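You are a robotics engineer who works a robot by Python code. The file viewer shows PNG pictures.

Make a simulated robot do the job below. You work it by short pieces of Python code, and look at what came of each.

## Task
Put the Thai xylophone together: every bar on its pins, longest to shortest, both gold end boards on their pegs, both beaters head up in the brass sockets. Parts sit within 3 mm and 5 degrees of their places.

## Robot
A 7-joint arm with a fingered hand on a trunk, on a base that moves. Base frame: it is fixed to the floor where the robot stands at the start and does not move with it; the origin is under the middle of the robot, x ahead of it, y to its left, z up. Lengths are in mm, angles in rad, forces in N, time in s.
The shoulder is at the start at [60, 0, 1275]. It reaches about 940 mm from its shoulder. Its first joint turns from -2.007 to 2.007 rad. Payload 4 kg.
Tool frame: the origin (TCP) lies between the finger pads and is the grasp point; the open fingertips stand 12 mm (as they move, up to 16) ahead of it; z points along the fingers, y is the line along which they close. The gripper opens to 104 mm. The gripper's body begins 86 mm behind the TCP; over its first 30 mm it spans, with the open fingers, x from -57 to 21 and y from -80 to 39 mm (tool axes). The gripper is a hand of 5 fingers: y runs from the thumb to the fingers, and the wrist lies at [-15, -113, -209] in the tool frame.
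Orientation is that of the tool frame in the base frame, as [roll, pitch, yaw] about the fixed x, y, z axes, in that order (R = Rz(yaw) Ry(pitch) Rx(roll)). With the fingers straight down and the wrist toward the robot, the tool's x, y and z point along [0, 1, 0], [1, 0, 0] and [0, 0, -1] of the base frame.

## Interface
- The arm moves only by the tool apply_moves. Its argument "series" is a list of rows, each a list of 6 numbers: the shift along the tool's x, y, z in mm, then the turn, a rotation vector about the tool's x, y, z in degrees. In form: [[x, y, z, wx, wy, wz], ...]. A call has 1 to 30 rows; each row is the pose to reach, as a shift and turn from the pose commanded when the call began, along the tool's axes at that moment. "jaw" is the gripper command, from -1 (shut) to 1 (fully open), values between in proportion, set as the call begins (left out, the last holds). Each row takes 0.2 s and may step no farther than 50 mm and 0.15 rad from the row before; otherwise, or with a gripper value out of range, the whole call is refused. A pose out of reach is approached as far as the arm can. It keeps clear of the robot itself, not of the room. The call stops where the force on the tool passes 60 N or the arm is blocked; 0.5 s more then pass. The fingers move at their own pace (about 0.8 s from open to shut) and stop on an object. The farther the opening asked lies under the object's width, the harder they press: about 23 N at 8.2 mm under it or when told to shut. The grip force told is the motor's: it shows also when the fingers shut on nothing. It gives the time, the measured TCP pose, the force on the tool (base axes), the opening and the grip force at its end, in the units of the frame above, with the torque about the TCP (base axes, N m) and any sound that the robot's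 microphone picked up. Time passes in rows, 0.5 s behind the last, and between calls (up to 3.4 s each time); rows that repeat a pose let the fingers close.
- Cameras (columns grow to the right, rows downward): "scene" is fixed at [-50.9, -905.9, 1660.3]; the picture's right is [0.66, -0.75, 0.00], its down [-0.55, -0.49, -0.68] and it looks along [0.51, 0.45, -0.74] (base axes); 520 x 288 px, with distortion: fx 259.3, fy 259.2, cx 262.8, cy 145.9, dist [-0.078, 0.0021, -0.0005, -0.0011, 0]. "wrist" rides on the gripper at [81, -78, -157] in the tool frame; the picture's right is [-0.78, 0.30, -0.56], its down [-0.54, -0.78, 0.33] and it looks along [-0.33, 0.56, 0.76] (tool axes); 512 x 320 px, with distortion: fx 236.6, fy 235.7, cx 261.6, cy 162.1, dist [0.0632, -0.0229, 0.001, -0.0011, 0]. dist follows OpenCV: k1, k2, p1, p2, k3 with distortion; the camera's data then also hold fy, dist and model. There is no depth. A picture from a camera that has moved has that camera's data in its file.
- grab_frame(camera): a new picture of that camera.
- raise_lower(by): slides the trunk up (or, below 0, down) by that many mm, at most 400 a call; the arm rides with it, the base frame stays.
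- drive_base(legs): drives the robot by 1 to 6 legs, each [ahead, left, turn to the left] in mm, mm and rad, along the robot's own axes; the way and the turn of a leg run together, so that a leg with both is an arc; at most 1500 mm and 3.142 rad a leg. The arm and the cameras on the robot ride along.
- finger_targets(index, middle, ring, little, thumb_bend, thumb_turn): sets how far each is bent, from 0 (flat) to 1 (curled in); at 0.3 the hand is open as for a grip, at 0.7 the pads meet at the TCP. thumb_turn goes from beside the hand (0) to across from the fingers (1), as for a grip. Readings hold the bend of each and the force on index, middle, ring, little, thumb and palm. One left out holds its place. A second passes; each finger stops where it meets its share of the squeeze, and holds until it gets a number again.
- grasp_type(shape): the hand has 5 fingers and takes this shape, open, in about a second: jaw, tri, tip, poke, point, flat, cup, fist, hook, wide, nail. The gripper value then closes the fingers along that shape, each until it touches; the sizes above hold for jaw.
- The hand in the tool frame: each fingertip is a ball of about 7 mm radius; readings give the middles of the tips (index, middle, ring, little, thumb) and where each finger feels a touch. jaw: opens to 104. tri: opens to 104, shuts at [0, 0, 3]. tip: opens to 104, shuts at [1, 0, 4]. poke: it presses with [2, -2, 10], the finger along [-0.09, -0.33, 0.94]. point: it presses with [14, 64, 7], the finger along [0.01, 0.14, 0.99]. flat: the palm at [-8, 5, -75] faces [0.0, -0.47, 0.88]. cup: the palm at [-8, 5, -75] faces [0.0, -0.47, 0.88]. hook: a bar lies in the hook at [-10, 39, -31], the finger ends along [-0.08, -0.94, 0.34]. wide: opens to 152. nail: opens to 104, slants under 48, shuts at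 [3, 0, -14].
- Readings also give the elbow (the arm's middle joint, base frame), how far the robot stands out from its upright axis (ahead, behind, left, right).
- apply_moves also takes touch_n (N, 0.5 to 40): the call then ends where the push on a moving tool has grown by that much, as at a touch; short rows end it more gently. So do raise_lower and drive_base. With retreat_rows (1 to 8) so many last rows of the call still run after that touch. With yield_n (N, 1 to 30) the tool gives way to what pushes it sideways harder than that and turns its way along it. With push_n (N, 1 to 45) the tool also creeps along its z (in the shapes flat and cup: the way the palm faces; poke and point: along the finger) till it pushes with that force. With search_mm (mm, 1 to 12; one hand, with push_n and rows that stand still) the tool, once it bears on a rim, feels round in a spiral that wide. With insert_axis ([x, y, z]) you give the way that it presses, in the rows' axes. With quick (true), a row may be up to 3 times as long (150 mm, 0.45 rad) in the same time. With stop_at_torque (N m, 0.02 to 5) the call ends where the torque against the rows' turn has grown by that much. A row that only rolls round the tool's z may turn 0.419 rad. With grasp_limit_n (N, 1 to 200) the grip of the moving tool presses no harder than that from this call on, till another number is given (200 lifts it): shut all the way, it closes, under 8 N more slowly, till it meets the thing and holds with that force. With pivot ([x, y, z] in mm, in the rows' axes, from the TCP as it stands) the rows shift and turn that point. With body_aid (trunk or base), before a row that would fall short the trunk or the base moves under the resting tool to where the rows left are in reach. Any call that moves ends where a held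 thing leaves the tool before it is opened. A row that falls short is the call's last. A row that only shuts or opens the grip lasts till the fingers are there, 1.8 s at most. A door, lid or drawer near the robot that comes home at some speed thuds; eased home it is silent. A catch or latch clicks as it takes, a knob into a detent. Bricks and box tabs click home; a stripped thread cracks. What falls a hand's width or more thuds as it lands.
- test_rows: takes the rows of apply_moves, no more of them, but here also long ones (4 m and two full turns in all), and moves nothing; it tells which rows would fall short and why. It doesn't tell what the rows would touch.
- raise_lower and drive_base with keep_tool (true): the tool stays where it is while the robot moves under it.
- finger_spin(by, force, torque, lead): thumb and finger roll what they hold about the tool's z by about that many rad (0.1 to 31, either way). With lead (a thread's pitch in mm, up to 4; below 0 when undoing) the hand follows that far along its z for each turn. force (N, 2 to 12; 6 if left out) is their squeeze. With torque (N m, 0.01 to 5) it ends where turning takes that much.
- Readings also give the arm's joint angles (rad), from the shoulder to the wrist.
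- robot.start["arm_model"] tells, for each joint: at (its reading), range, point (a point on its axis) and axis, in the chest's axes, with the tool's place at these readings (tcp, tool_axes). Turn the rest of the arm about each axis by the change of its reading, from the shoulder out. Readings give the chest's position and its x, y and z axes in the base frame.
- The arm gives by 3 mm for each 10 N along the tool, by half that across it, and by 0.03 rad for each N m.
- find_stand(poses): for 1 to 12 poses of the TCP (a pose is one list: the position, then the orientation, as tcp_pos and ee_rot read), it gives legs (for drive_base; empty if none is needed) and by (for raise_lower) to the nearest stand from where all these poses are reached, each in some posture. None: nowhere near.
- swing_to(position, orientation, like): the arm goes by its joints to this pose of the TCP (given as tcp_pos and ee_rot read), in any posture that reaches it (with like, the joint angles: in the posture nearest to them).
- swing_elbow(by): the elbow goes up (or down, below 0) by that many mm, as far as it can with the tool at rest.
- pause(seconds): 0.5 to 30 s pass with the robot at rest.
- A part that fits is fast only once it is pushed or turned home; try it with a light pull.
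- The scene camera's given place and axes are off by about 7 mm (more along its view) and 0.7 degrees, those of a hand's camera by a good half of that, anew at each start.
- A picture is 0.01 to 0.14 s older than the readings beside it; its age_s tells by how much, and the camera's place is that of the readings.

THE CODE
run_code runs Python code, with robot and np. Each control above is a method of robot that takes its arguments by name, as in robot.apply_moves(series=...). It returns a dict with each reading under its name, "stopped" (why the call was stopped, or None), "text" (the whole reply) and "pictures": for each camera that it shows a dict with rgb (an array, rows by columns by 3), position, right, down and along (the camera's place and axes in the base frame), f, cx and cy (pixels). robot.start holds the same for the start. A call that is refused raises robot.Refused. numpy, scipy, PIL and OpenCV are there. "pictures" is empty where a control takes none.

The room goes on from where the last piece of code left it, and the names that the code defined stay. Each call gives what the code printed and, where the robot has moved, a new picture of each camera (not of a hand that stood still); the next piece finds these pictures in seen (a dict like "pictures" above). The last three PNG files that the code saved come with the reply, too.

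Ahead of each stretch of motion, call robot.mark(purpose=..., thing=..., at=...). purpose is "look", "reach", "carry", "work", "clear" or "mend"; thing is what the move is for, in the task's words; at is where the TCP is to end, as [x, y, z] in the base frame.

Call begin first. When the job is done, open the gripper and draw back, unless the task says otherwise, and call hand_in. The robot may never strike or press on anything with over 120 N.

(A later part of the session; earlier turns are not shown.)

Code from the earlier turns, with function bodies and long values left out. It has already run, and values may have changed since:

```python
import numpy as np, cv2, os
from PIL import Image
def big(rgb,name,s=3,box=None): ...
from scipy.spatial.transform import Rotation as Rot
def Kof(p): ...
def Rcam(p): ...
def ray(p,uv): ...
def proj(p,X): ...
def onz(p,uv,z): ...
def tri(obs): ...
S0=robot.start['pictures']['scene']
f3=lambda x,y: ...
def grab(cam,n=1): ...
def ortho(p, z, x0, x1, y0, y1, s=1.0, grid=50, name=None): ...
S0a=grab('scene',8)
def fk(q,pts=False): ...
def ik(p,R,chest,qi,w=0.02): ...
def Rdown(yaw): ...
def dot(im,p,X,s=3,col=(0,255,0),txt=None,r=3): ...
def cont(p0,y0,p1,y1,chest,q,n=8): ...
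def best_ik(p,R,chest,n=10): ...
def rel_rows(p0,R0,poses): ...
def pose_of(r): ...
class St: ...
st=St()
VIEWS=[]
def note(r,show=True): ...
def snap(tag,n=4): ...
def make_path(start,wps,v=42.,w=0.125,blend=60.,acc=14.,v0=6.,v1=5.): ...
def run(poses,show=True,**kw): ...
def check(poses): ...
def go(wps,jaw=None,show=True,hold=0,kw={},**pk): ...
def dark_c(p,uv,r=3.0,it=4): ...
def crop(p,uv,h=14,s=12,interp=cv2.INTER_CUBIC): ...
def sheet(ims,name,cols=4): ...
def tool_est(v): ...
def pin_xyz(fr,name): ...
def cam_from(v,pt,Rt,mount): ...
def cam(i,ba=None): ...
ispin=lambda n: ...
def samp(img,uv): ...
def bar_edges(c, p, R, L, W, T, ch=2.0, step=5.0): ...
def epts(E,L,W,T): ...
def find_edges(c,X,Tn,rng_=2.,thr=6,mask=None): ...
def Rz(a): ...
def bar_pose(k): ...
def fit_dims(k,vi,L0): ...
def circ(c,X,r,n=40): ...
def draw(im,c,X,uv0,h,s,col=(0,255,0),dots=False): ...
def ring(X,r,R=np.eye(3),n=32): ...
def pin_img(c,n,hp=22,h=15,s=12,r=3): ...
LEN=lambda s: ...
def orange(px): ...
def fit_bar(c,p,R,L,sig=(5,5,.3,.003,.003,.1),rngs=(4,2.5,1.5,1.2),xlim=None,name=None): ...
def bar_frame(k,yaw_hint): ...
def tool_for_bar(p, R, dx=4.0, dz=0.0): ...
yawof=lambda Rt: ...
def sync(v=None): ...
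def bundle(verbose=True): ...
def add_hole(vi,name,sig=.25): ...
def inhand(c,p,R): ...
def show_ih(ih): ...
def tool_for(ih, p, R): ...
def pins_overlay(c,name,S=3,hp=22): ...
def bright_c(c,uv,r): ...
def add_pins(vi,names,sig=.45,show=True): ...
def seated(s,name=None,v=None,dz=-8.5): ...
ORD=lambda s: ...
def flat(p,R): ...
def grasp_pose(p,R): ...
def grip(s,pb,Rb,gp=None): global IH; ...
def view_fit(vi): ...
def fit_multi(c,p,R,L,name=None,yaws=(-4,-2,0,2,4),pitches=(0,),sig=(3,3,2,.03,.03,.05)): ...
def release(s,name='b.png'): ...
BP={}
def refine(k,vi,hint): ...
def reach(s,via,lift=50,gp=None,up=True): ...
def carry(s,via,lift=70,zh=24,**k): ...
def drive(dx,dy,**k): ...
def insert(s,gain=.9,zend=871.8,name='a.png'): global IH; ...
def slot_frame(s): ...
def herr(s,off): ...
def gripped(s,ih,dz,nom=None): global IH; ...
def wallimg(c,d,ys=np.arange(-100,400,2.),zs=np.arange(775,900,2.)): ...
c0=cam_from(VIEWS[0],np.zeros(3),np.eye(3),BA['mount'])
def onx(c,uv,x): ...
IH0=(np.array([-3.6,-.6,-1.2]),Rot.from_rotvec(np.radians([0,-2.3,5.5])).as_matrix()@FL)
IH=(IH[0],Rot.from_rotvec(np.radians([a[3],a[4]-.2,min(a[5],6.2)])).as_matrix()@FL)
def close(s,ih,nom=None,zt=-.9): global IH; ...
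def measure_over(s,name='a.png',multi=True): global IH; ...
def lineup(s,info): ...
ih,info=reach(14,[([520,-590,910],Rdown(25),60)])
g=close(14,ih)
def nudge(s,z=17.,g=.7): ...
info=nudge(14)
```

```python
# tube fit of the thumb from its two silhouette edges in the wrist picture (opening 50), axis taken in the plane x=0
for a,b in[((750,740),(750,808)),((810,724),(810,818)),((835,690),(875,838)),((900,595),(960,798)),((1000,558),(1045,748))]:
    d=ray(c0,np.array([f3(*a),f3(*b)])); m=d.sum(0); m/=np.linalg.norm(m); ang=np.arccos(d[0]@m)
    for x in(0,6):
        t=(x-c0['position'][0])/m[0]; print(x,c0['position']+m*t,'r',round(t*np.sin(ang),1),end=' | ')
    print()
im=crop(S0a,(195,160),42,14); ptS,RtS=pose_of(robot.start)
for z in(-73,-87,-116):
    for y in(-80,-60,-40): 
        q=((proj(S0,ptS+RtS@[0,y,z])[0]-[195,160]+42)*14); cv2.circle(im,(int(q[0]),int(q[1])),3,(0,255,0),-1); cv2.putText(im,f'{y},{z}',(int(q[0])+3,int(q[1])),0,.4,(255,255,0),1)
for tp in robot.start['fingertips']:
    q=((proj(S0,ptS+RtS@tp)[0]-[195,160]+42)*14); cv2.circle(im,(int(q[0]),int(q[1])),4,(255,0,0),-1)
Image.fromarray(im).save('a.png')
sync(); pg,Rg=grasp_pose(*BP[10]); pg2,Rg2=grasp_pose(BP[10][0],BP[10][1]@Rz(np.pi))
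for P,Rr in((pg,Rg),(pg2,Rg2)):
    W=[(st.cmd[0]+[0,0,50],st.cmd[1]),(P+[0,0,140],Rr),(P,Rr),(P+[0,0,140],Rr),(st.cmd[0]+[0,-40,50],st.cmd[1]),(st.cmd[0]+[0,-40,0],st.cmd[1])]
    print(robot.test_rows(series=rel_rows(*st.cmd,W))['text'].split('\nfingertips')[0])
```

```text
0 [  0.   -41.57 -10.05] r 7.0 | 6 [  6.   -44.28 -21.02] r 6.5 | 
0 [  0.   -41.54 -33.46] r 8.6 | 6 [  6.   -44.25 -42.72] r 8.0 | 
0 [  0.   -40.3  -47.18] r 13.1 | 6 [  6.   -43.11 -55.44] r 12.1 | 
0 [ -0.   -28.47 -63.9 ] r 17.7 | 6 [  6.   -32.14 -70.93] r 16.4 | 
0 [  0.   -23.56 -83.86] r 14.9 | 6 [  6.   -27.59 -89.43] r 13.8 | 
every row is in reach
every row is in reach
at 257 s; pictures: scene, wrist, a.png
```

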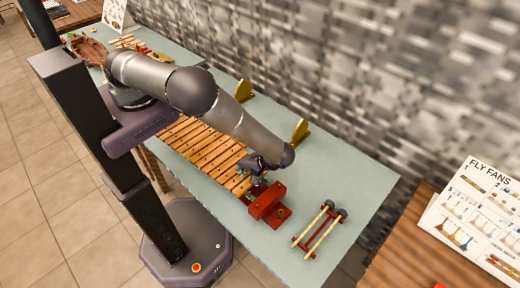

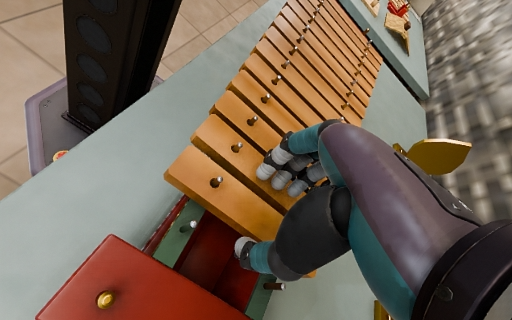

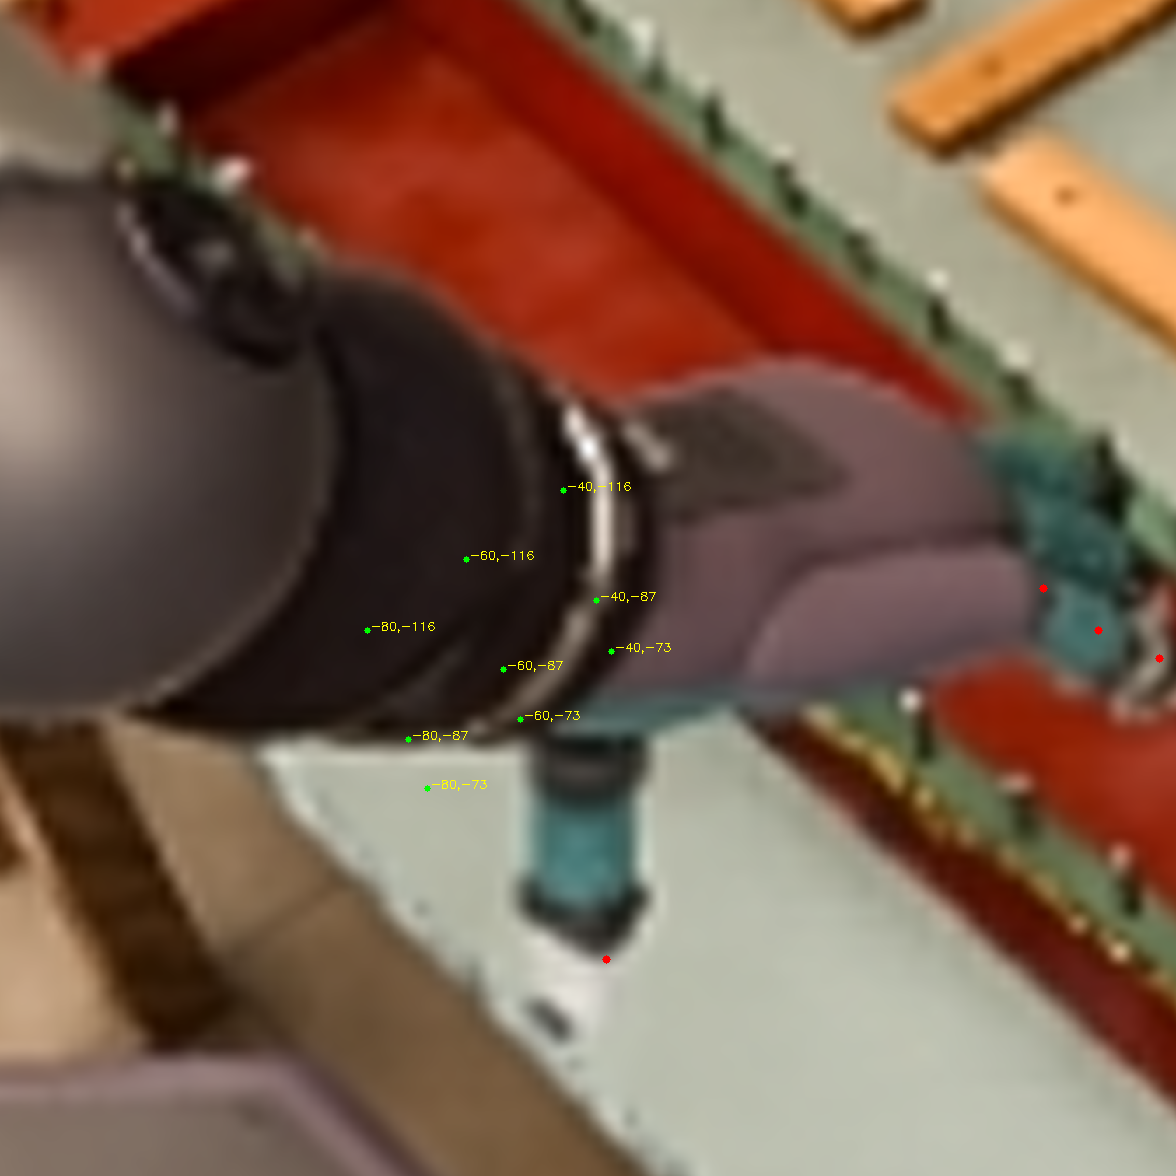

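```python
pg,Rg=grasp_pose(*BP[10]); pg=pg+Rg[:,1]*4-[0,0,.3]
robot.mark(purpose='reach',thing=ORD(15),at=list(map(float,pg)))
sync()
r=go([(st.cmd[0]+[0,0,50],st.cmd[1],28),(pg+[6,0,150],Rg,40),(pg+[0,0,60],Rg)],v1=10)
v=snap('hov15'); c=cam(v['id'])
p,R,info=fit_bar(c,*BP[10],LEN(15),sig=(5,5,2,.005,.005,.1),rngs=(5,3,2,1.5,1.2),name='b.png'); print(p,show_ih(inhand(c,p,R)),info)
```

```text
t 260.8 tcp [ 530.3 -221.   831.7] rot [3.137, -0.039, 1.613] F [1.0, 0.1, 0.3] T [-0.02, -0.02, 0.0] w 50.6 gf 0.1 stop None
   q [1.276, 1.674, 0.735, 2.131, 0.119, -0.773, -1.506] elbow [287.1, -503.5, 1241.0] ff [0.0, 0.1, 0.0, 0.0, 0.0, 0.1] chest [126.1, -174.3, 1274.8]
    ["joints allow a turn about the tool's z of: [0.698, -4.014]"]
[ 526.35 -226.4   772.61] [-8.02 -4.5  58.61  0.18 -2.25  5.89] {'n': 104, 'inl': 104, 'med': 0.047, 'dx': array([-0.6 , -0.49, -1.39,  0.03,  0.03, -0.05]), 'ends': 5}
at 261 s; pictures: scene, wrist, b.png
```

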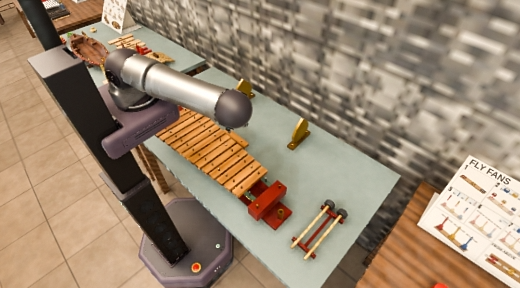

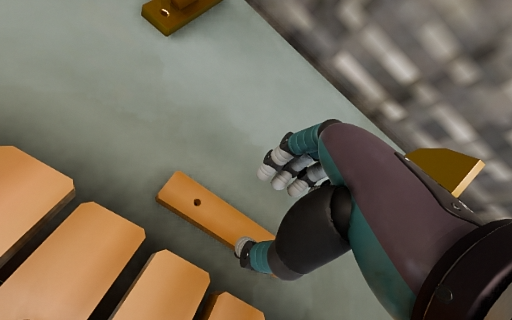

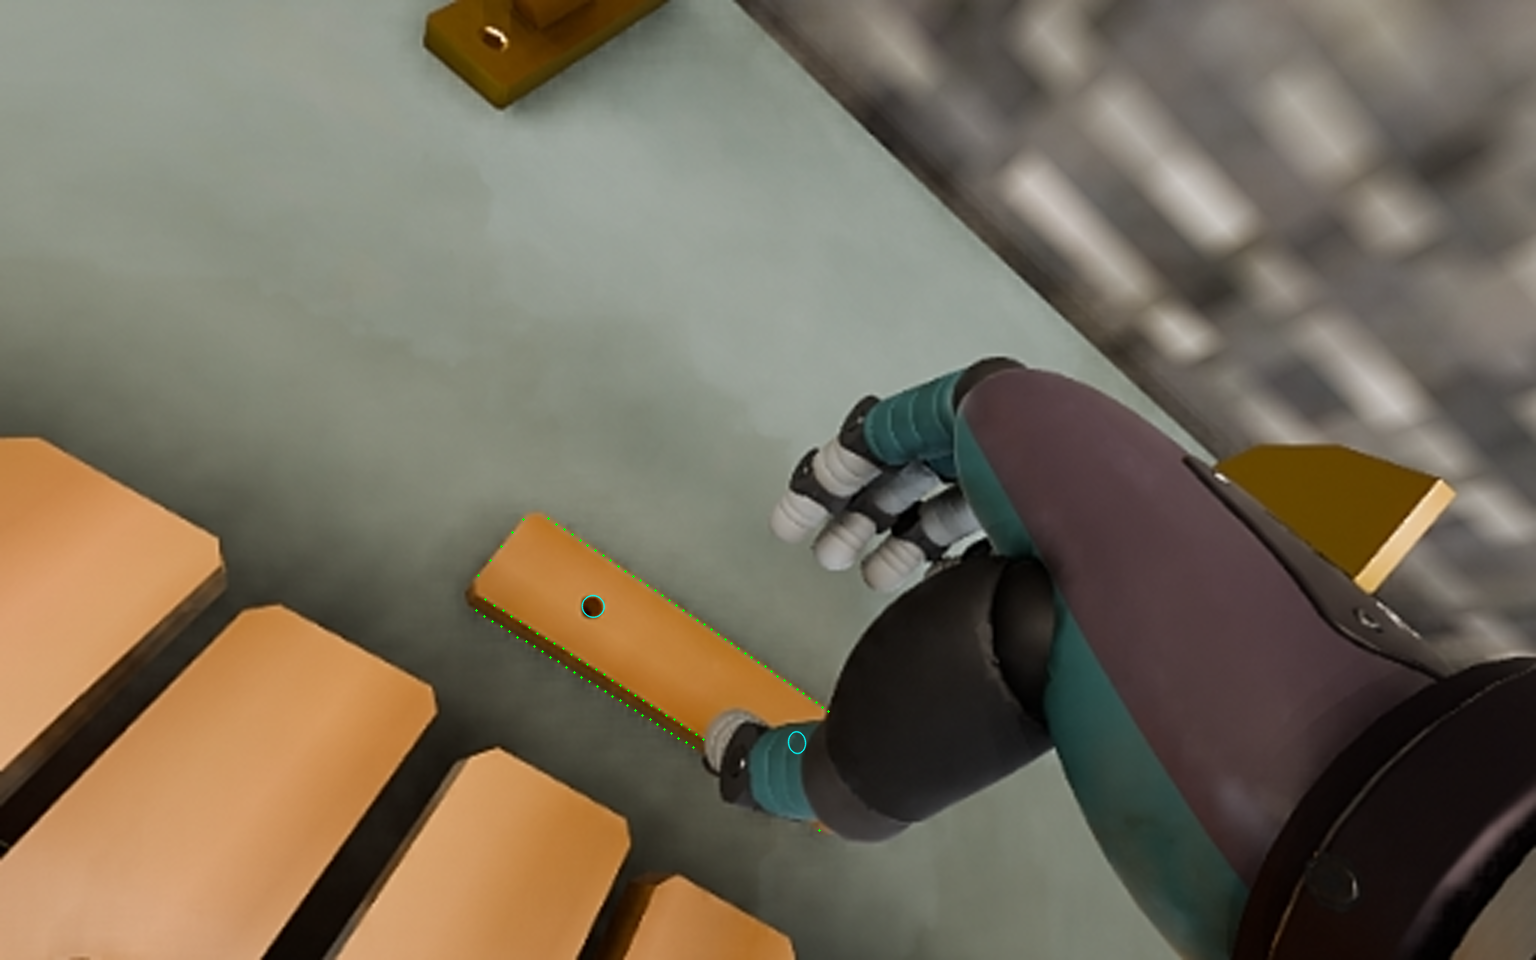

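```python
BP[10]=flat(p,R); pg,Rg=grasp_pose(*BP[10]); pg=pg+Rg[:,1]*3.5
sync(); r=go([(pg,Rg)],v=16,acc=5,v1=3,kw=dict(touch_n=5.))
v=snap('at15'); c=cam(v['id'])
p,R,info=fit_bar(c,*BP[10],LEN(15),sig=(5,5,2,.005,.005,.1),rngs=(5,3,2,1.5,1.2),name='b.png'); ih=inhand(c,p,R); print('bar in tool',show_ih(ih),info['inl'],info['n'],info['ends'])
assert info['inl']>.8*info['n'] and abs(ih[0][1])<6 and abs(ih[0][2])<3
IH0s=IH0; IH0=(np.array([-3.6,-2.5,-1.2]),IH0[1])
g=close(15,ih,zt=-1.2); IH0=IH0s; assert g[0][2]<0.3
carry(15,[],lift=145,zh=25)
info=measure_over(15,'c.png')
info=lineup(15,info)
```

```text
t 263.6 tcp [ 530.1 -222.9  773.9] rot [3.14, -0.038, 1.605] F [1.1, 0.2, 0.2] T [0.01, 0.01, 0.01] w 50.6 gf 0.0 stop None
   q [1.279, 1.82, 0.668, 1.981, -0.009, -0.738, -1.484] elbow [285.5, -496.1, 1190.5] ff [0.0, 0.0, 0.1, 0.0, 0.1, 0.1] chest [126.4, -173.0, 1279.2]
    ["joints allow a turn about the tool's z of: [0.349, -4.014]"]
bar in tool [-3.02 -4.29 -0.09  0.08 -2.55  5.47] 97 100 7
dz 1.11 [ 0. -0.  0.]
waited 0
grip 21.3 23.5 [13.1, 6.8, 3.3, 0.0, 23.0, 0.0] [0.8, -0.3, 1.7] ['touch: [[7.0, 14.5, 3.4], [-9.6, 13.0, 4.0], [-25.9, 10.4, 0.2], -, [0.9, -18.5, 2.5]]']
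gripped [-2.62 -1.92 -0.43  0.06 -2.7   7.59] 91 94
t 270.9 tcp [ 340.7 -534.5  893.2] rot [3.131, -0.057, -3.088] F [0.2, -0.2, -0.9] T [-0.03, 0.0, 0.0] w 20.9 gf 22.5 stop None
   q [1.557, 1.311, 0.545, 1.379, -0.403, 1.234, -2.538] elbow [191.0, -513.1, 1367.0] ff [12.6, 6.2, 3.7, 0.1, 22.5, 0.0] chest [125.3, -173.8, 1278.0]
    ['touch: [[6.7, 15.8, 4.2], [-10.2, 13.2, 3.3], [-26.4, 11.1, -0.5], -, [-0.4, -18.3, 3.1]]', "joints allow a turn about the tool's z of: [1.745, -1.222]"]
view corr [-0.03  0.1  -0.47 -0.52  0.16 -0.32] res [-0.05  0.22  0.   -0.12 -0.31  0.03  0.17 -0.17  0.15 -0.28  0.15  0.32 -0.41  0.3 ]
in hand [-3.11 -1.9  -0.39  0.36 -2.76  6.24] 83 91 8 0.68
bar off [-1.38 -1.51 24.93  0.02  0.46 -0.84]
view corr [ 0.01  0.26  0.11 -0.06  0.12  0.25] res [-0.12 -0.19  0.15 -0.08 -0.65  0.06  0.19 -0.23  0.43  0.19 -0.22  0.1 ]
in hand [-3.13 -1.92 -0.35  0.24 -2.81  6.3 ] 81 90 8 0.72
bar off [-0.21 -0.44 17.75  0.04 -0.32  0.07]
hole error 0.5
at 272 s; pictures: scene, wrist, b.png, a.png, c.png
```

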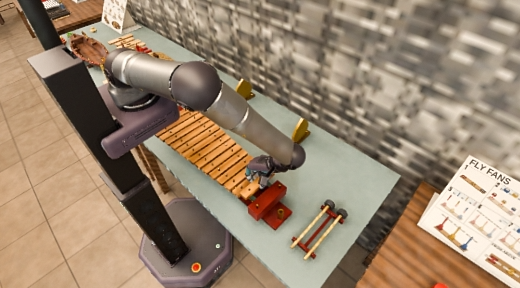

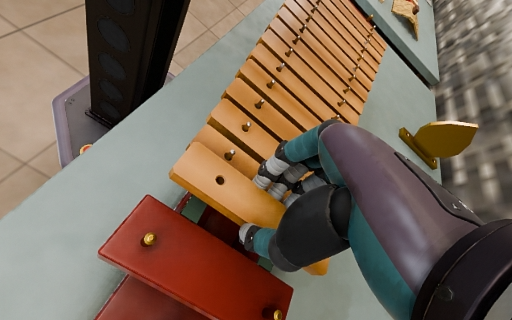

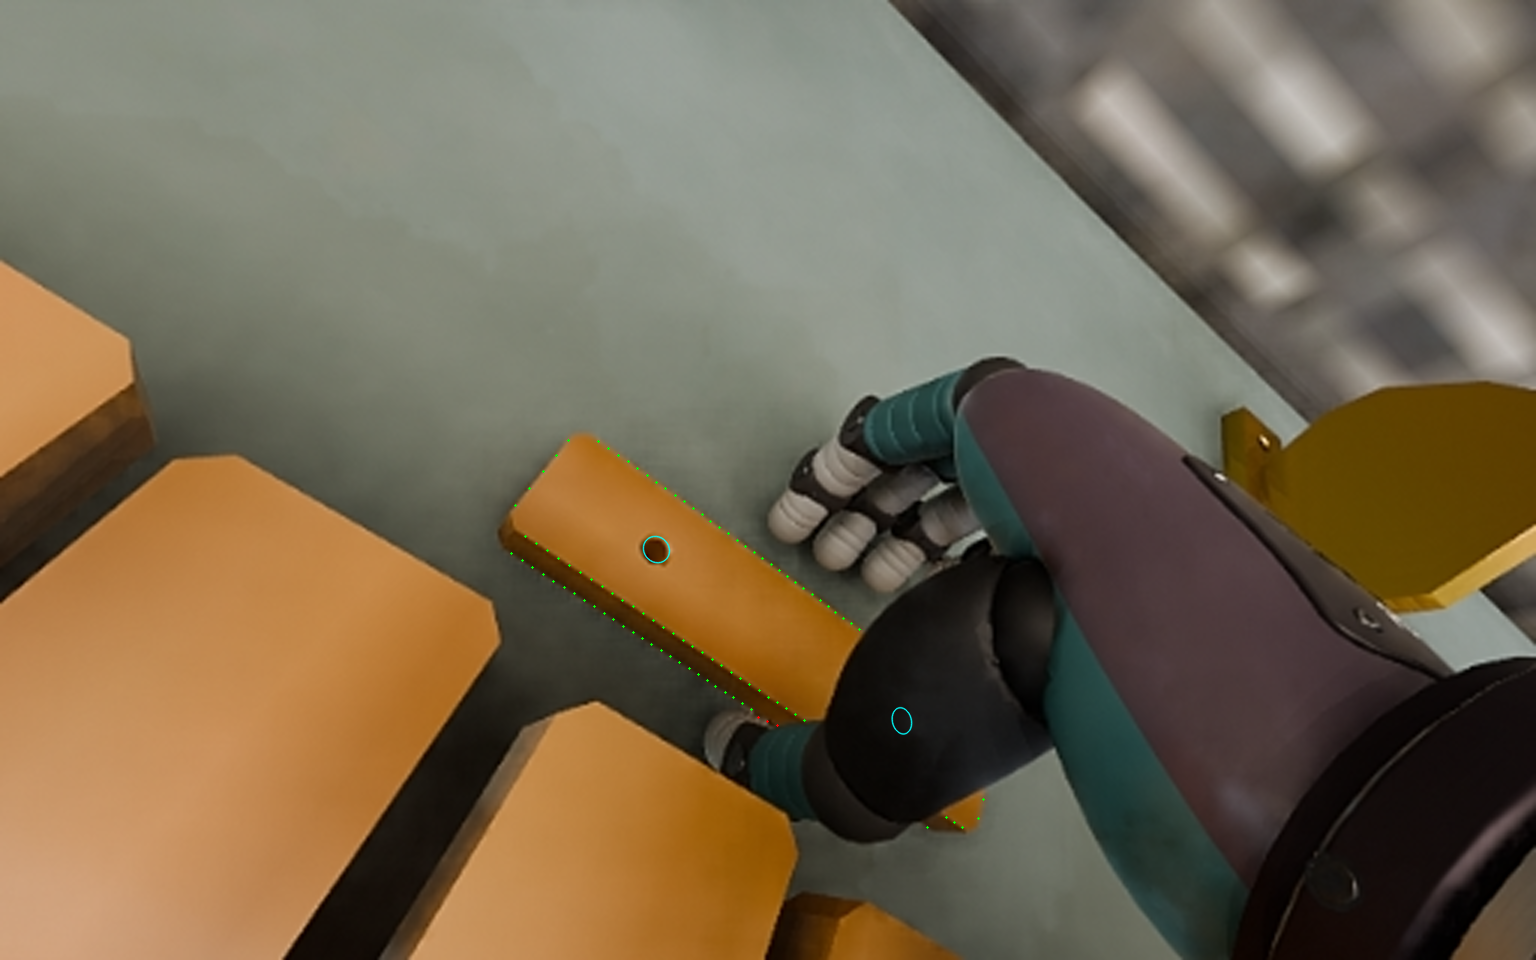

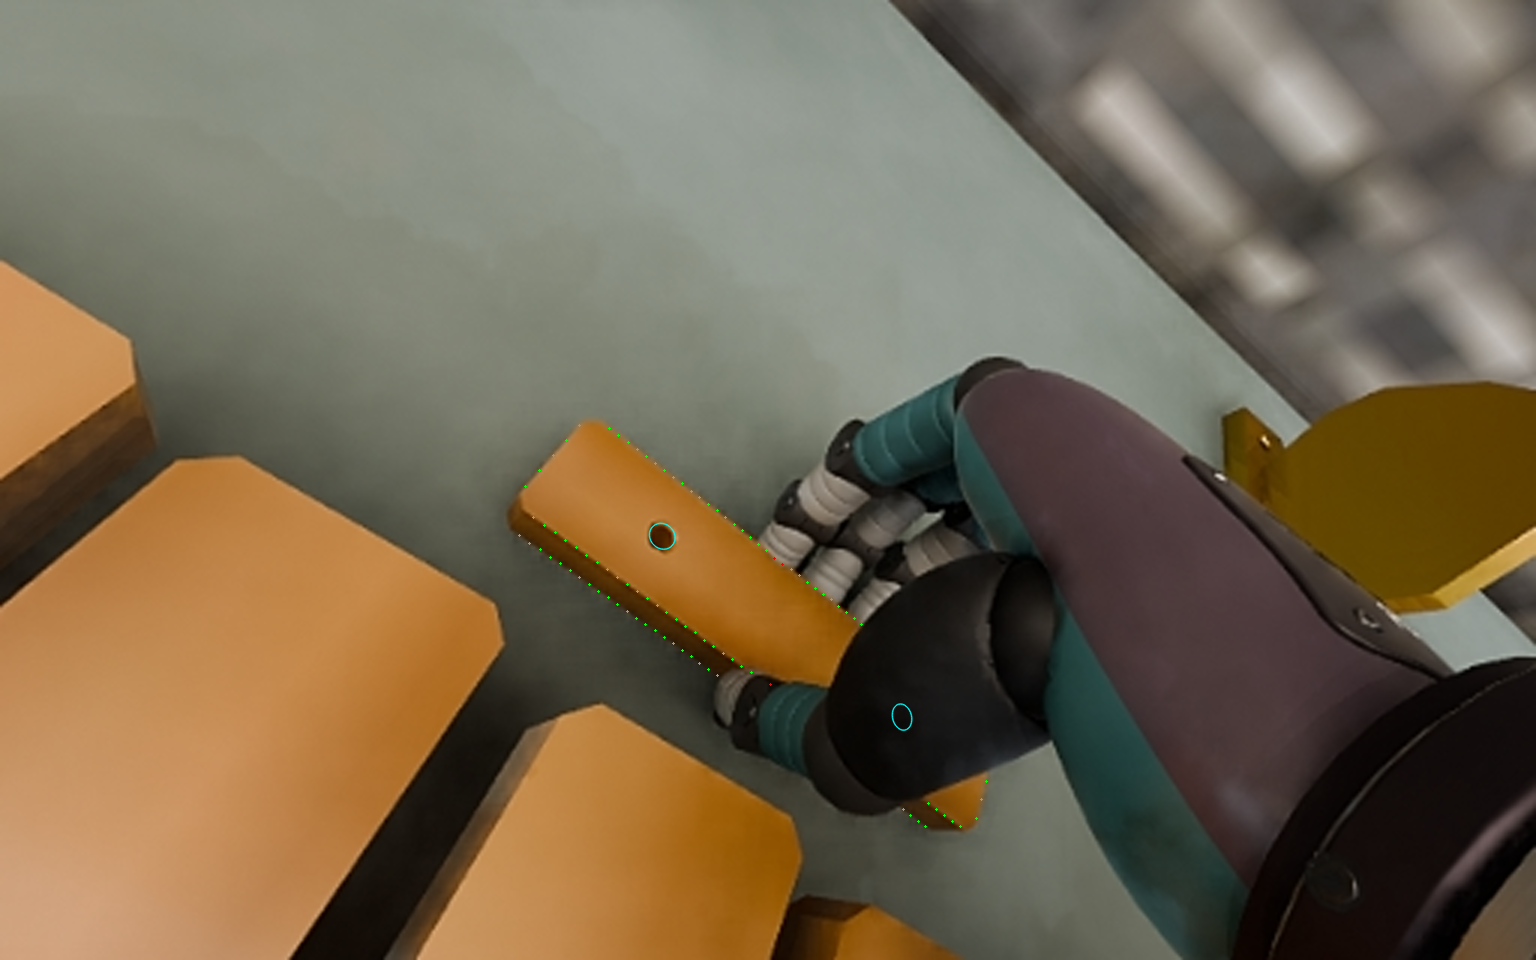

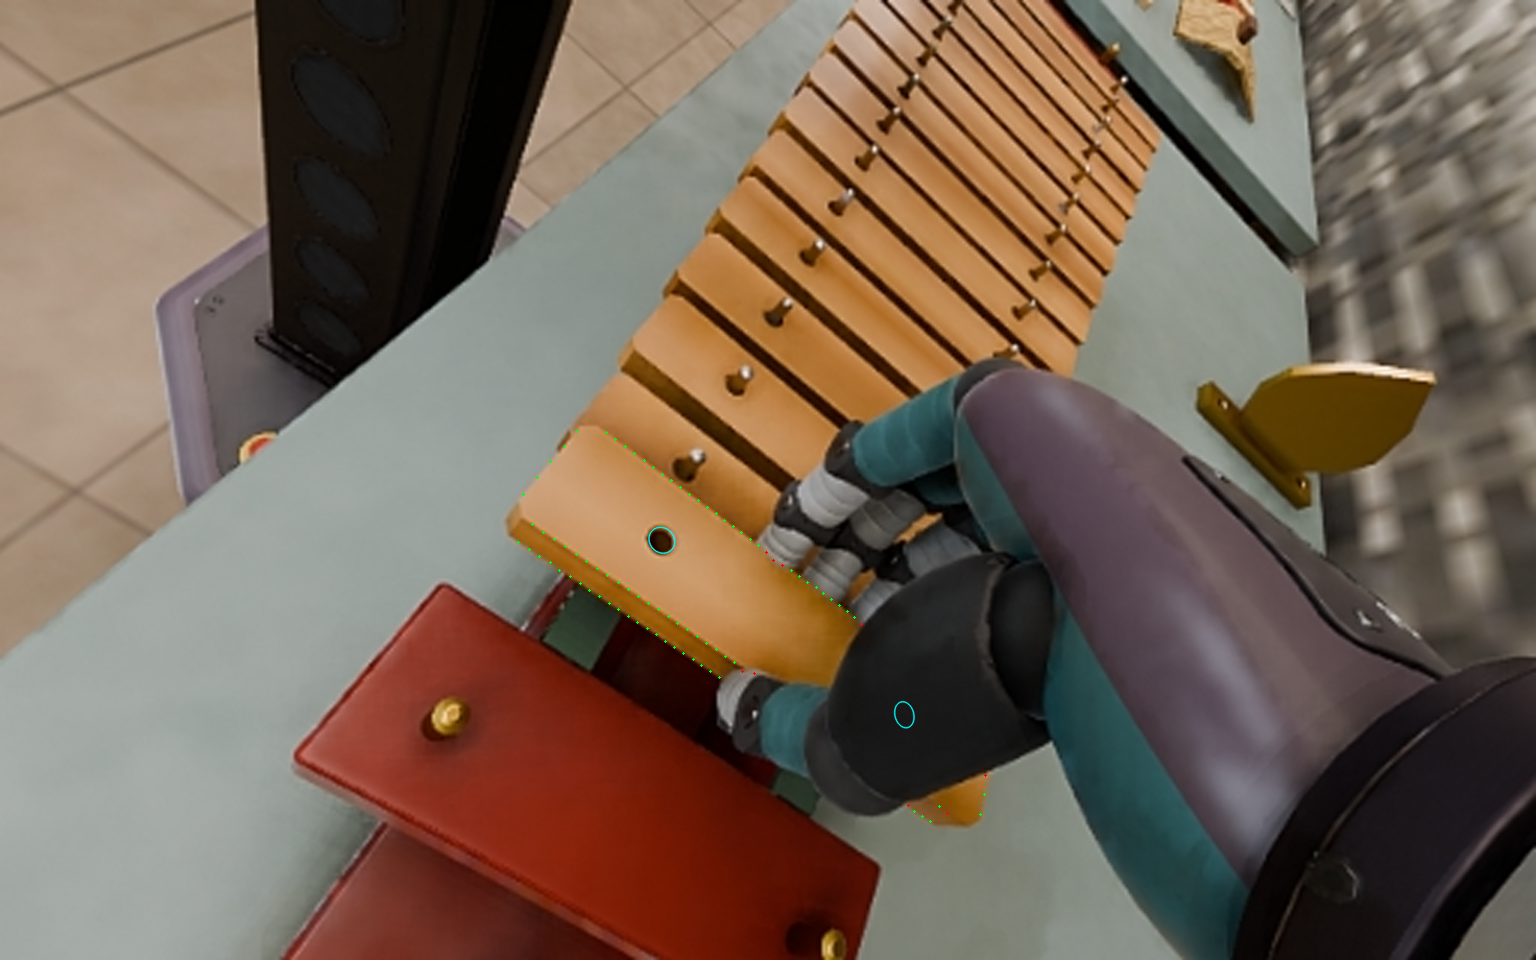

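```python
assert insert(15,gain=.6,zend=872.8)
assert release(15)
print([(v['id'],v['tag']) for v in VIEWS])
```

```text
insert [341.8, -533.2, 872.2] F [-0.9, 0.3, -1.2] T [-0.01, 0.01, -0.01] [12.7, 6.2, 3.7, 0.1, 22.5, 0.1] None
view corr [-0.52 -0.07 -0.2  -0.05 -0.02  0.03] res [-0.02  0.19 -0.16 -0.23]
in hand [-3.1  -1.9  -0.34  0.21 -2.83  6.28] 86 92
bar off [-0.29  0.16  4.23  0.14 -0.35  0.1 ]
release [-0.2, -0.1, -0.5] [0.0, 0.0, 0.1, 0.1, 0.0, 0.0] []
slot 15 off [ 0.47 -0.21 -9.36] [ 0.11 -0.32 -0.46] 94 96
[(0, 'start'), (1, 'afterdrive'), (2, 's1'), (3, 's2'), (4, 's3'), (5, 'hov1'), (6, 'down1'), (7, 'grip1'), (8, 'over1'), (9, 'in1'), (10, 'rel1'), (11, 'hov2'), (12, 'grip2'), (13, 'over2'), (14, 'over2'), (15, 'in2'), (16, 'rel2'), (17, 'at3'), (18, 'grip3'), (19, 'over3'), (20, 'in3'), (21, 'rel3'), (22, 'at4'), (23, 'grip4'), (24, 'over4'), (25, 'in4'), (26, 'rel4'), (27, 'at5'), (28, 'grip5'), (29, 'over5'), (30, 'in5'), (31, 'rel5'), (32, 'at6'), (33, 'grip6'), (34, 'dropped'), (35, 'at6b'), (36, 'grip6'), (37, 'over6'), (38, 'in6'), (39, 'in6'), (40, 'rel6'), (41, 'drive'), (42, 'at7'), (43, 'grip7'), (44, 'over7'), (45, 'in7'), (46, 'over7'), (47, 'in7'), (48, 'rel7'), (49, 'at8'), (50, 'grip8'), (51, 'over8'), (52, 'over8'), (53, 'in8'), (54, 'rel8'), (55, 'at9'), (56, 'grip9'), (57, 'grip9'), (58, 'over9'), (59, 'over9'), (60, 'in9'), (61, 'rel9'), (62, 'at10'), (63, 'grip10'), (64, 'grip10'), (65, 'over10'), (66, 'over10'), (67, 'in10'), (68, 'rel10'), (69, 'at11'), (70, 'grip11'), (71, 'over11'), (72, 'over11'), (73, 'in11'), (74, 'rel11'), (75, 'at12'), (76, 'grip12'), (77, 'over12'), (78, 'over12'), (79, 'in12'), (80, 'rel12'), (81, 'drive'), (82, 'hov13'), (83, 'drag13'), (84, 'hook13'), (85, 'drag13b'), (86, 'at13'), (87, 'grip13'), (88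, 'grip13'), (89, 'over13'), (90, 'over13'), (91, 'in13'), (92, 'over13'), (93, 'over13'), (94, 'over13'), (95, 'in13'), (96, 'rel13'), (97, 'at14'), (98, 'grip14'), (99, 'over14'), (100, 'over14'), (101, 'over14'), (102, 'in14'), (103, 'rel14'), (104, 'hov15'), (105, 'at15'), (106, 'grip15'), (107, 'over15'), (108, 'over15'), (109, 'in15'), (110, 'rel15')]
at 274 s; pictures: scene, wrist, a.png, b.png
```

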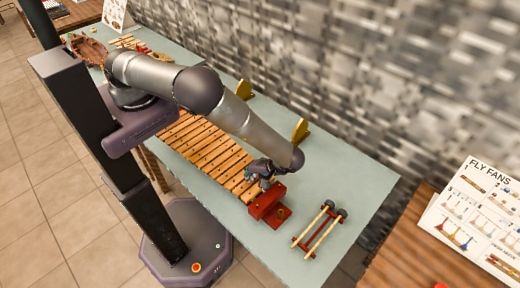

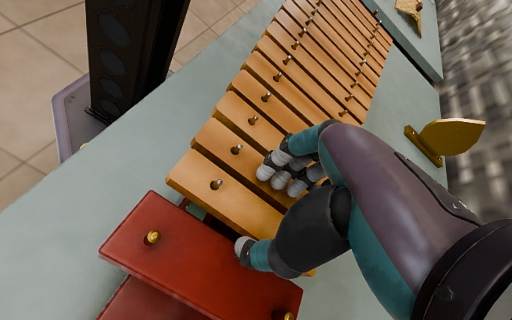

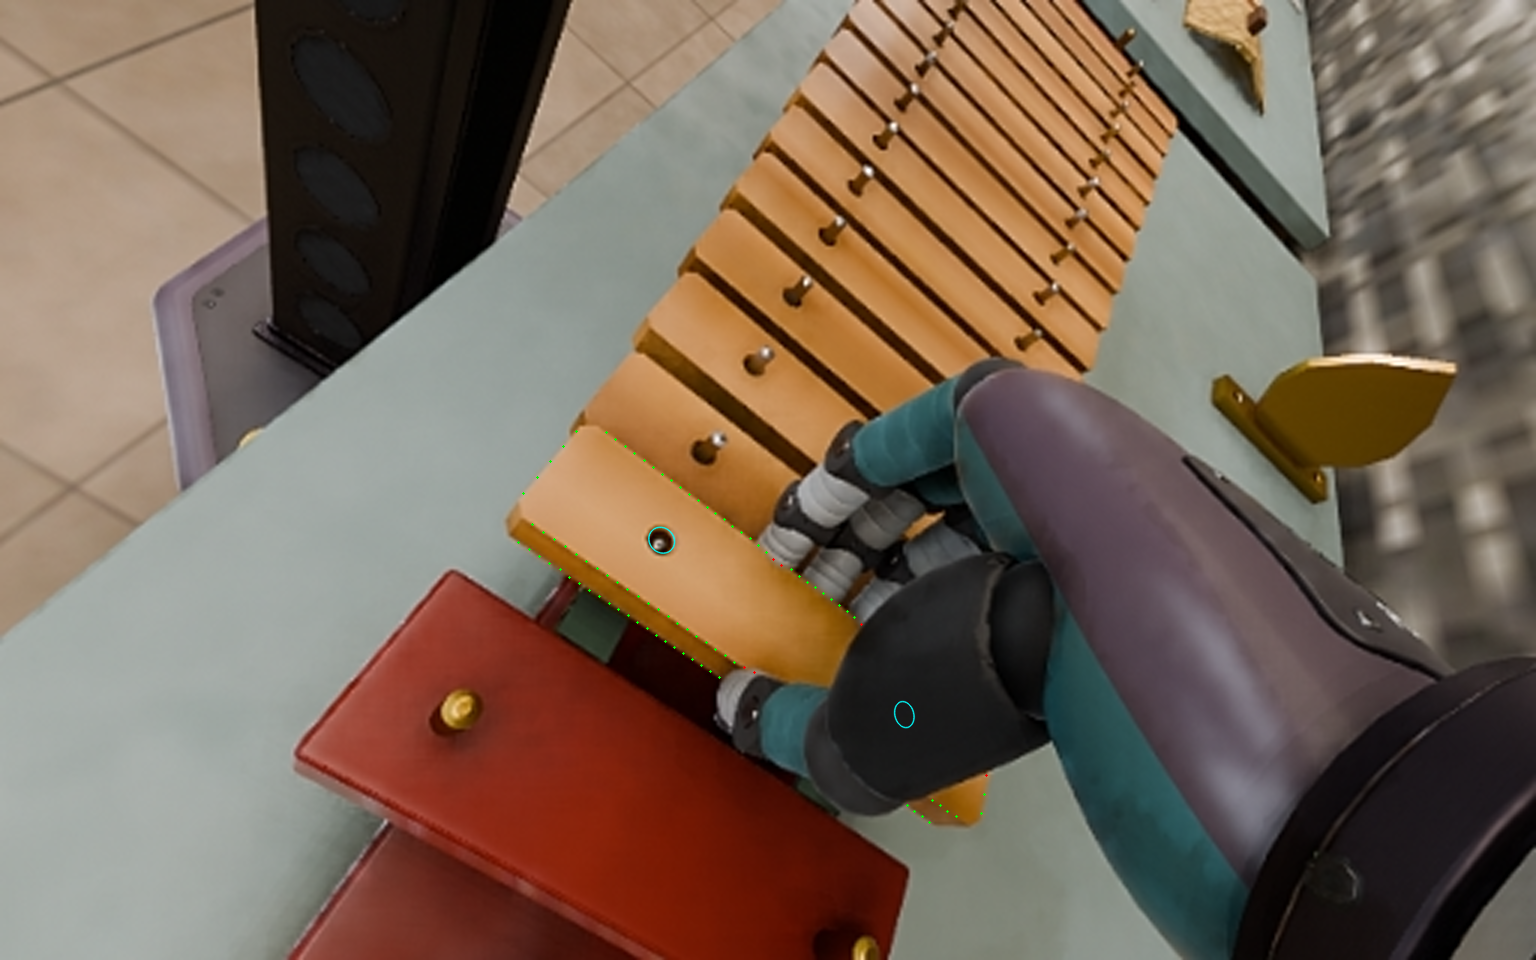

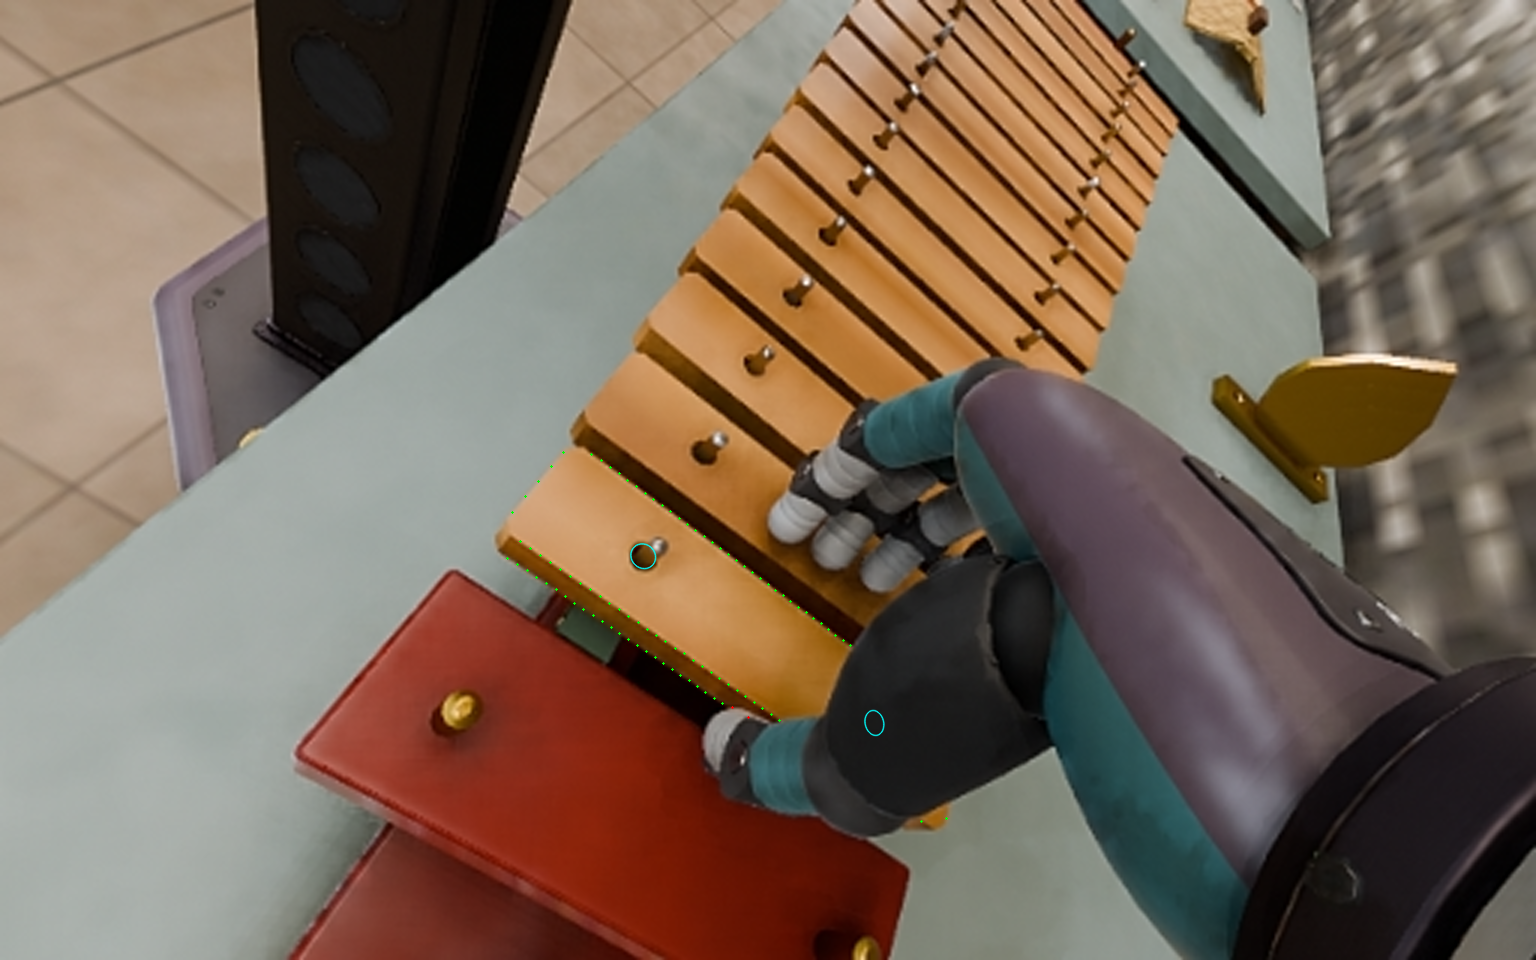

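```python
S3=grab('scene',8)
big(S3['rgb'],'s3.png',3)
big(VIEWS[110]['rgb'],'v110.png',3)
big(VIEWS[2]['rgb'],'v2.png',3)
for i,v in enumerate(VIEWS):
    c=cam(i); print(i,v['tag'],np.round(c['position']).astype(int),np.round(c['along'],2),end=' | ')
    if i%2: print()
```

```text
0 start [  97 -442 1251] [ 0.55 -0.33 -0.76] | 1 afterdrive [ 166 -593 1251] [ 0.56 -0.33 -0.76] | 
2 s1 [ 280 -262 1180] [ 0.6  -0.24 -0.77] | 3 s2 [ 336  -17 1138] [ 0.64 -0.07 -0.77] | 
4 s3 [ 343  251 1147] [ 0.62 -0.18 -0.76] | 5 hov1 [ 692 -203  969] [ 0.58 -0.29 -0.76] | 
6 down1 [ 693 -205  931] [ 0.58 -0.29 -0.76] | 7 grip1 [ 694 -204  931] [ 0.58 -0.29 -0.76] | 
8 over1 [ 282  -50 1052] [ 0.34  0.55 -0.77] | 9 in1 [ 286  -54 1019] [ 0.32  0.56 -0.76] | 
10 rel1 [ 285  -55 1019] [ 0.32  0.56 -0.76] | 11 hov2 [717 247 964] [ 0.52 -0.39 -0.76] | 
12 grip2 [716 245 934] [ 0.53 -0.38 -0.76] | 13 over2 [ 289 -106 1050] [ 0.29  0.58 -0.76] | 
14 over2 [ 282  -96 1048] [ 0.32  0.56 -0.76] | 15 in2 [ 282  -96 1033] [ 0.32  0.56 -0.76] | 
16 rel2 [ 281  -95 1032] [ 0.32  0.56 -0.76] | 17 at3 [507 150 933] [ 0.52 -0.39 -0.76] | 
18 grip3 [507 150 932] [ 0.52 -0.39 -0.76] | 19 over3 [ 282 -136 1053] [ 0.33  0.56 -0.76] | 
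20 in3 [ 284 -141 1032] [ 0.31  0.58 -0.76] | 21 rel3 [ 284 -141 1033] [ 0.3   0.58 -0.76] | 
22 at4 [543 192 934] [ 0.29  0.58 -0.76] | 23 grip4 [543 192 935] [ 0.29  0.58 -0.76] | 
24 over4 [ 278 -177 1053] [ 0.32  0.56 -0.76] | 25 in4 [ 275 -181 1027] [ 0.35  0.59 -0.73] | 
26 rel4 [ 276 -181 1028] [ 0.35  0.59 -0.73] | 27 at5 [ 505 -277  934] [ 0.55 -0.34 -0.76] | 
28 grip5 [ 505 -278  934] [ 0.55 -0.34 -0.76] | 29 over5 [ 276 -216 1052] [ 0.32  0.56 -0.76] | 
30 in5 [ 279 -219 1033] [ 0.3   0.58 -0.76] | 31 rel5 [ 280 -219 1034] [ 0.3   0.58 -0.76] | 
32 at6 [577 135 933] [ 0.55 -0.34 -0.77] | 33 grip6 [577 134 933] [ 0.55 -0.34 -0.76] | 
34 dropped [ 534  112 1044] [ 0.58 -0.28 -0.76] | 35 at6b [547 109 933] [ 0.6  -0.24 -0.76] | 
36 grip6 [546 109 931] [ 0.6  -0.24 -0.76] | 37 over6 [ 277 -258 1049] [ 0.31  0.57 -0.76] | 
38 in6 [ 280 -257 1036] [ 0.3   0.57 -0.76] | 39 in6 [ 280 -258 1035] [ 0.29  0.57 -0.77] | 
40 rel6 [ 280 -258 1035] [ 0.29  0.57 -0.77] | 41 drive [ 281 -541 1090] [ 0.29  0.57 -0.77] | 
42 at7 [ 650 -550  932] [ 0.55 -0.34 -0.76] | 43 grip7 [ 650 -550  931] [ 0.55 -0.34 -0.76] | 
44 over7 [ 278 -297 1051] [ 0.3   0.58 -0.76] | 45 in7 [ 281 -298 1036] [ 0.29  0.57 -0.77] | 
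46 over7 [ 265 -300 1033] [ 0.36  0.58 -0.73] | 47 in7 [ 268 -301 1027] [ 0.35  0.59 -0.73] | 
48 rel7 [ 268 -302 1027] [ 0.35  0.59 -0.73] | 49 at8 [ 577 -201  932] [ 0.62 -0.19 -0.76] | 
50 grip8 [ 579 -200  931] [ 0.62 -0.19 -0.76] | 51 over8 [ 277 -337 1053] [ 0.29  0.57 -0.77] | 
52 over8 [ 271 -339 1046] [ 0.33  0.57 -0.75] | 53 in8 [ 271 -340 1027] [ 0.33  0.58 -0.75] | 
54 rel8 [ 271 -340 1027] [ 0.33  0.58 -0.75] | 55 at9 [ 579 -675  933] [ 0.56 -0.32 -0.76] | 
56 grip9 [ 579 -672  933] [ 0.56 -0.32 -0.76] | 57 grip9 [ 578 -673  932] [ 0.56 -0.32 -0.77] | 
58 over9 [ 274 -379 1048] [ 0.3   0.58 -0.76] | 59 over9 [ 267 -379 1046] [ 0.32  0.58 -0.75] | 
60 in9 [ 267 -380 1029] [ 0.32  0.58 -0.75] | 61 rel9 [ 267 -381 1030] [ 0.32  0.58 -0.75] | 
62 at10 [ 457 -510  936] [ 0.52 -0.35 -0.78] | 63 grip10 [ 458 -510  936] [ 0.52 -0.35 -0.78] | 
64 grip10 [ 457 -509  936] [ 0.52 -0.35 -0.78] | 65 over10 [ 285 -423 1056] [ 0.23  0.59 -0.77] | 
66 over10 [ 283 -421 1050] [ 0.24  0.58 -0.78] | 67 in10 [ 284 -420 1036] [ 0.24  0.58 -0.78] | 
68 rel10 [ 284 -420 1037] [ 0.24  0.58 -0.78] | 69 at11 [262 129 935] [ 0.26  0.57 -0.77] | 
70 grip11 [259 124 936] [ 0.27  0.57 -0.77] | 71 over11 [ 278 -459 1056] [ 0.25  0.58 -0.78] | 
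72 over11 [ 278 -458 1051] [ 0.26  0.57 -0.78] | 73 in11 [ 281 -459 1036] [ 0.25  0.58 -0.78] | 
74 rel11 [ 282 -460 1037] [ 0.25  0.58 -0.78] | 75 at12 [ 527 -199  936] [ 0.28  0.57 -0.77] | 
76 grip12 [ 528 -198  936] [ 0.28  0.57 -0.77] | 77 over12 [ 279 -500 1054] [ 0.25  0.58 -0.78] | 
78 over12 [ 276 -501 1048] [ 0.26  0.58 -0.77] | 79 in12 [ 276 -500 1036] [ 0.26  0.58 -0.77] | 
80 rel12 [ 275 -500 1037] [ 0.26  0.58 -0.77] | 81 drive [ 329 -239 1091] [ 0.26  0.58 -0.77] | 
82 hov13 [749 241 957] [ 0.53 -0.38 -0.76] | 83 drag13 [718 244 942] [ 0.53 -0.38 -0.76] | 
84 hook13 [752 248 957] [ 0.52 -0.38 -0.77] | 85 drag13b [716 251 934] [ 0.52 -0.38 -0.77] | 
86 at13 [736 223 937] [ 0.58 -0.26 -0.77] | 87 grip13 [736 223 936] [ 0.58 -0.26 -0.77] | 
88 grip13 [736 223 936] [ 0.58 -0.26 -0.77] | 89 over13 [ 275 -538 1052] [ 0.25  0.58 -0.77] | 
90 over13 [ 275 -537 1051] [ 0.27  0.57 -0.77] | 91 in13 [ 275 -537 1045] [ 0.27  0.57 -0.77] | 
92 over13 [ 283 -539 1051] [ 0.22  0.59 -0.78] | 93 over13 [ 282 -539 1052] [ 0.22  0.59 -0.78] | 
94 over13 [ 279 -539 1050] [ 0.24  0.58 -0.78] | 95 in13 [ 279 -539 1037] [ 0.24  0.58 -0.78] | 
96 rel13 [ 279 -540 1037] [ 0.24  0.58 -0.78] | 97 at14 [ 526 -553  937] [ 0.57 -0.27 -0.78] | 
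98 grip14 [ 525 -553  936] [ 0.57 -0.26 -0.78] | 99 over14 [ 275 -579 1054] [ 0.26  0.58 -0.78] | 
100 over14 [ 269 -584 1047] [ 0.28  0.61 -0.75] | 101 over14 [ 268 -586 1045] [ 0.28  0.61 -0.74] | 
102 in14 [ 268 -587 1030] [ 0.28  0.61 -0.74] | 103 rel14 [ 268 -588 1030] [ 0.28  0.61 -0.74] | 
104 hov15 [ 448 -148  994] [ 0.57 -0.28 -0.77] | 105 at15 [ 449 -150  937] [ 0.57 -0.28 -0.77] | 
106 grip15 [ 449 -150  936] [ 0.57 -0.28 -0.77] | 107 over15 [ 272 -619 1057] [ 0.26  0.58 -0.78] | 
108 over15 [ 272 -619 1049] [ 0.26  0.58 -0.77] | 109 in15 [ 272 -619 1035] [ 0.26  0.58 -0.77] | 
110 rel15 [ 273 -619 1035] [ 0.26  0.58 -0.77] |
at 274 s; pictures: s3.png, v110.png, v2.png
```

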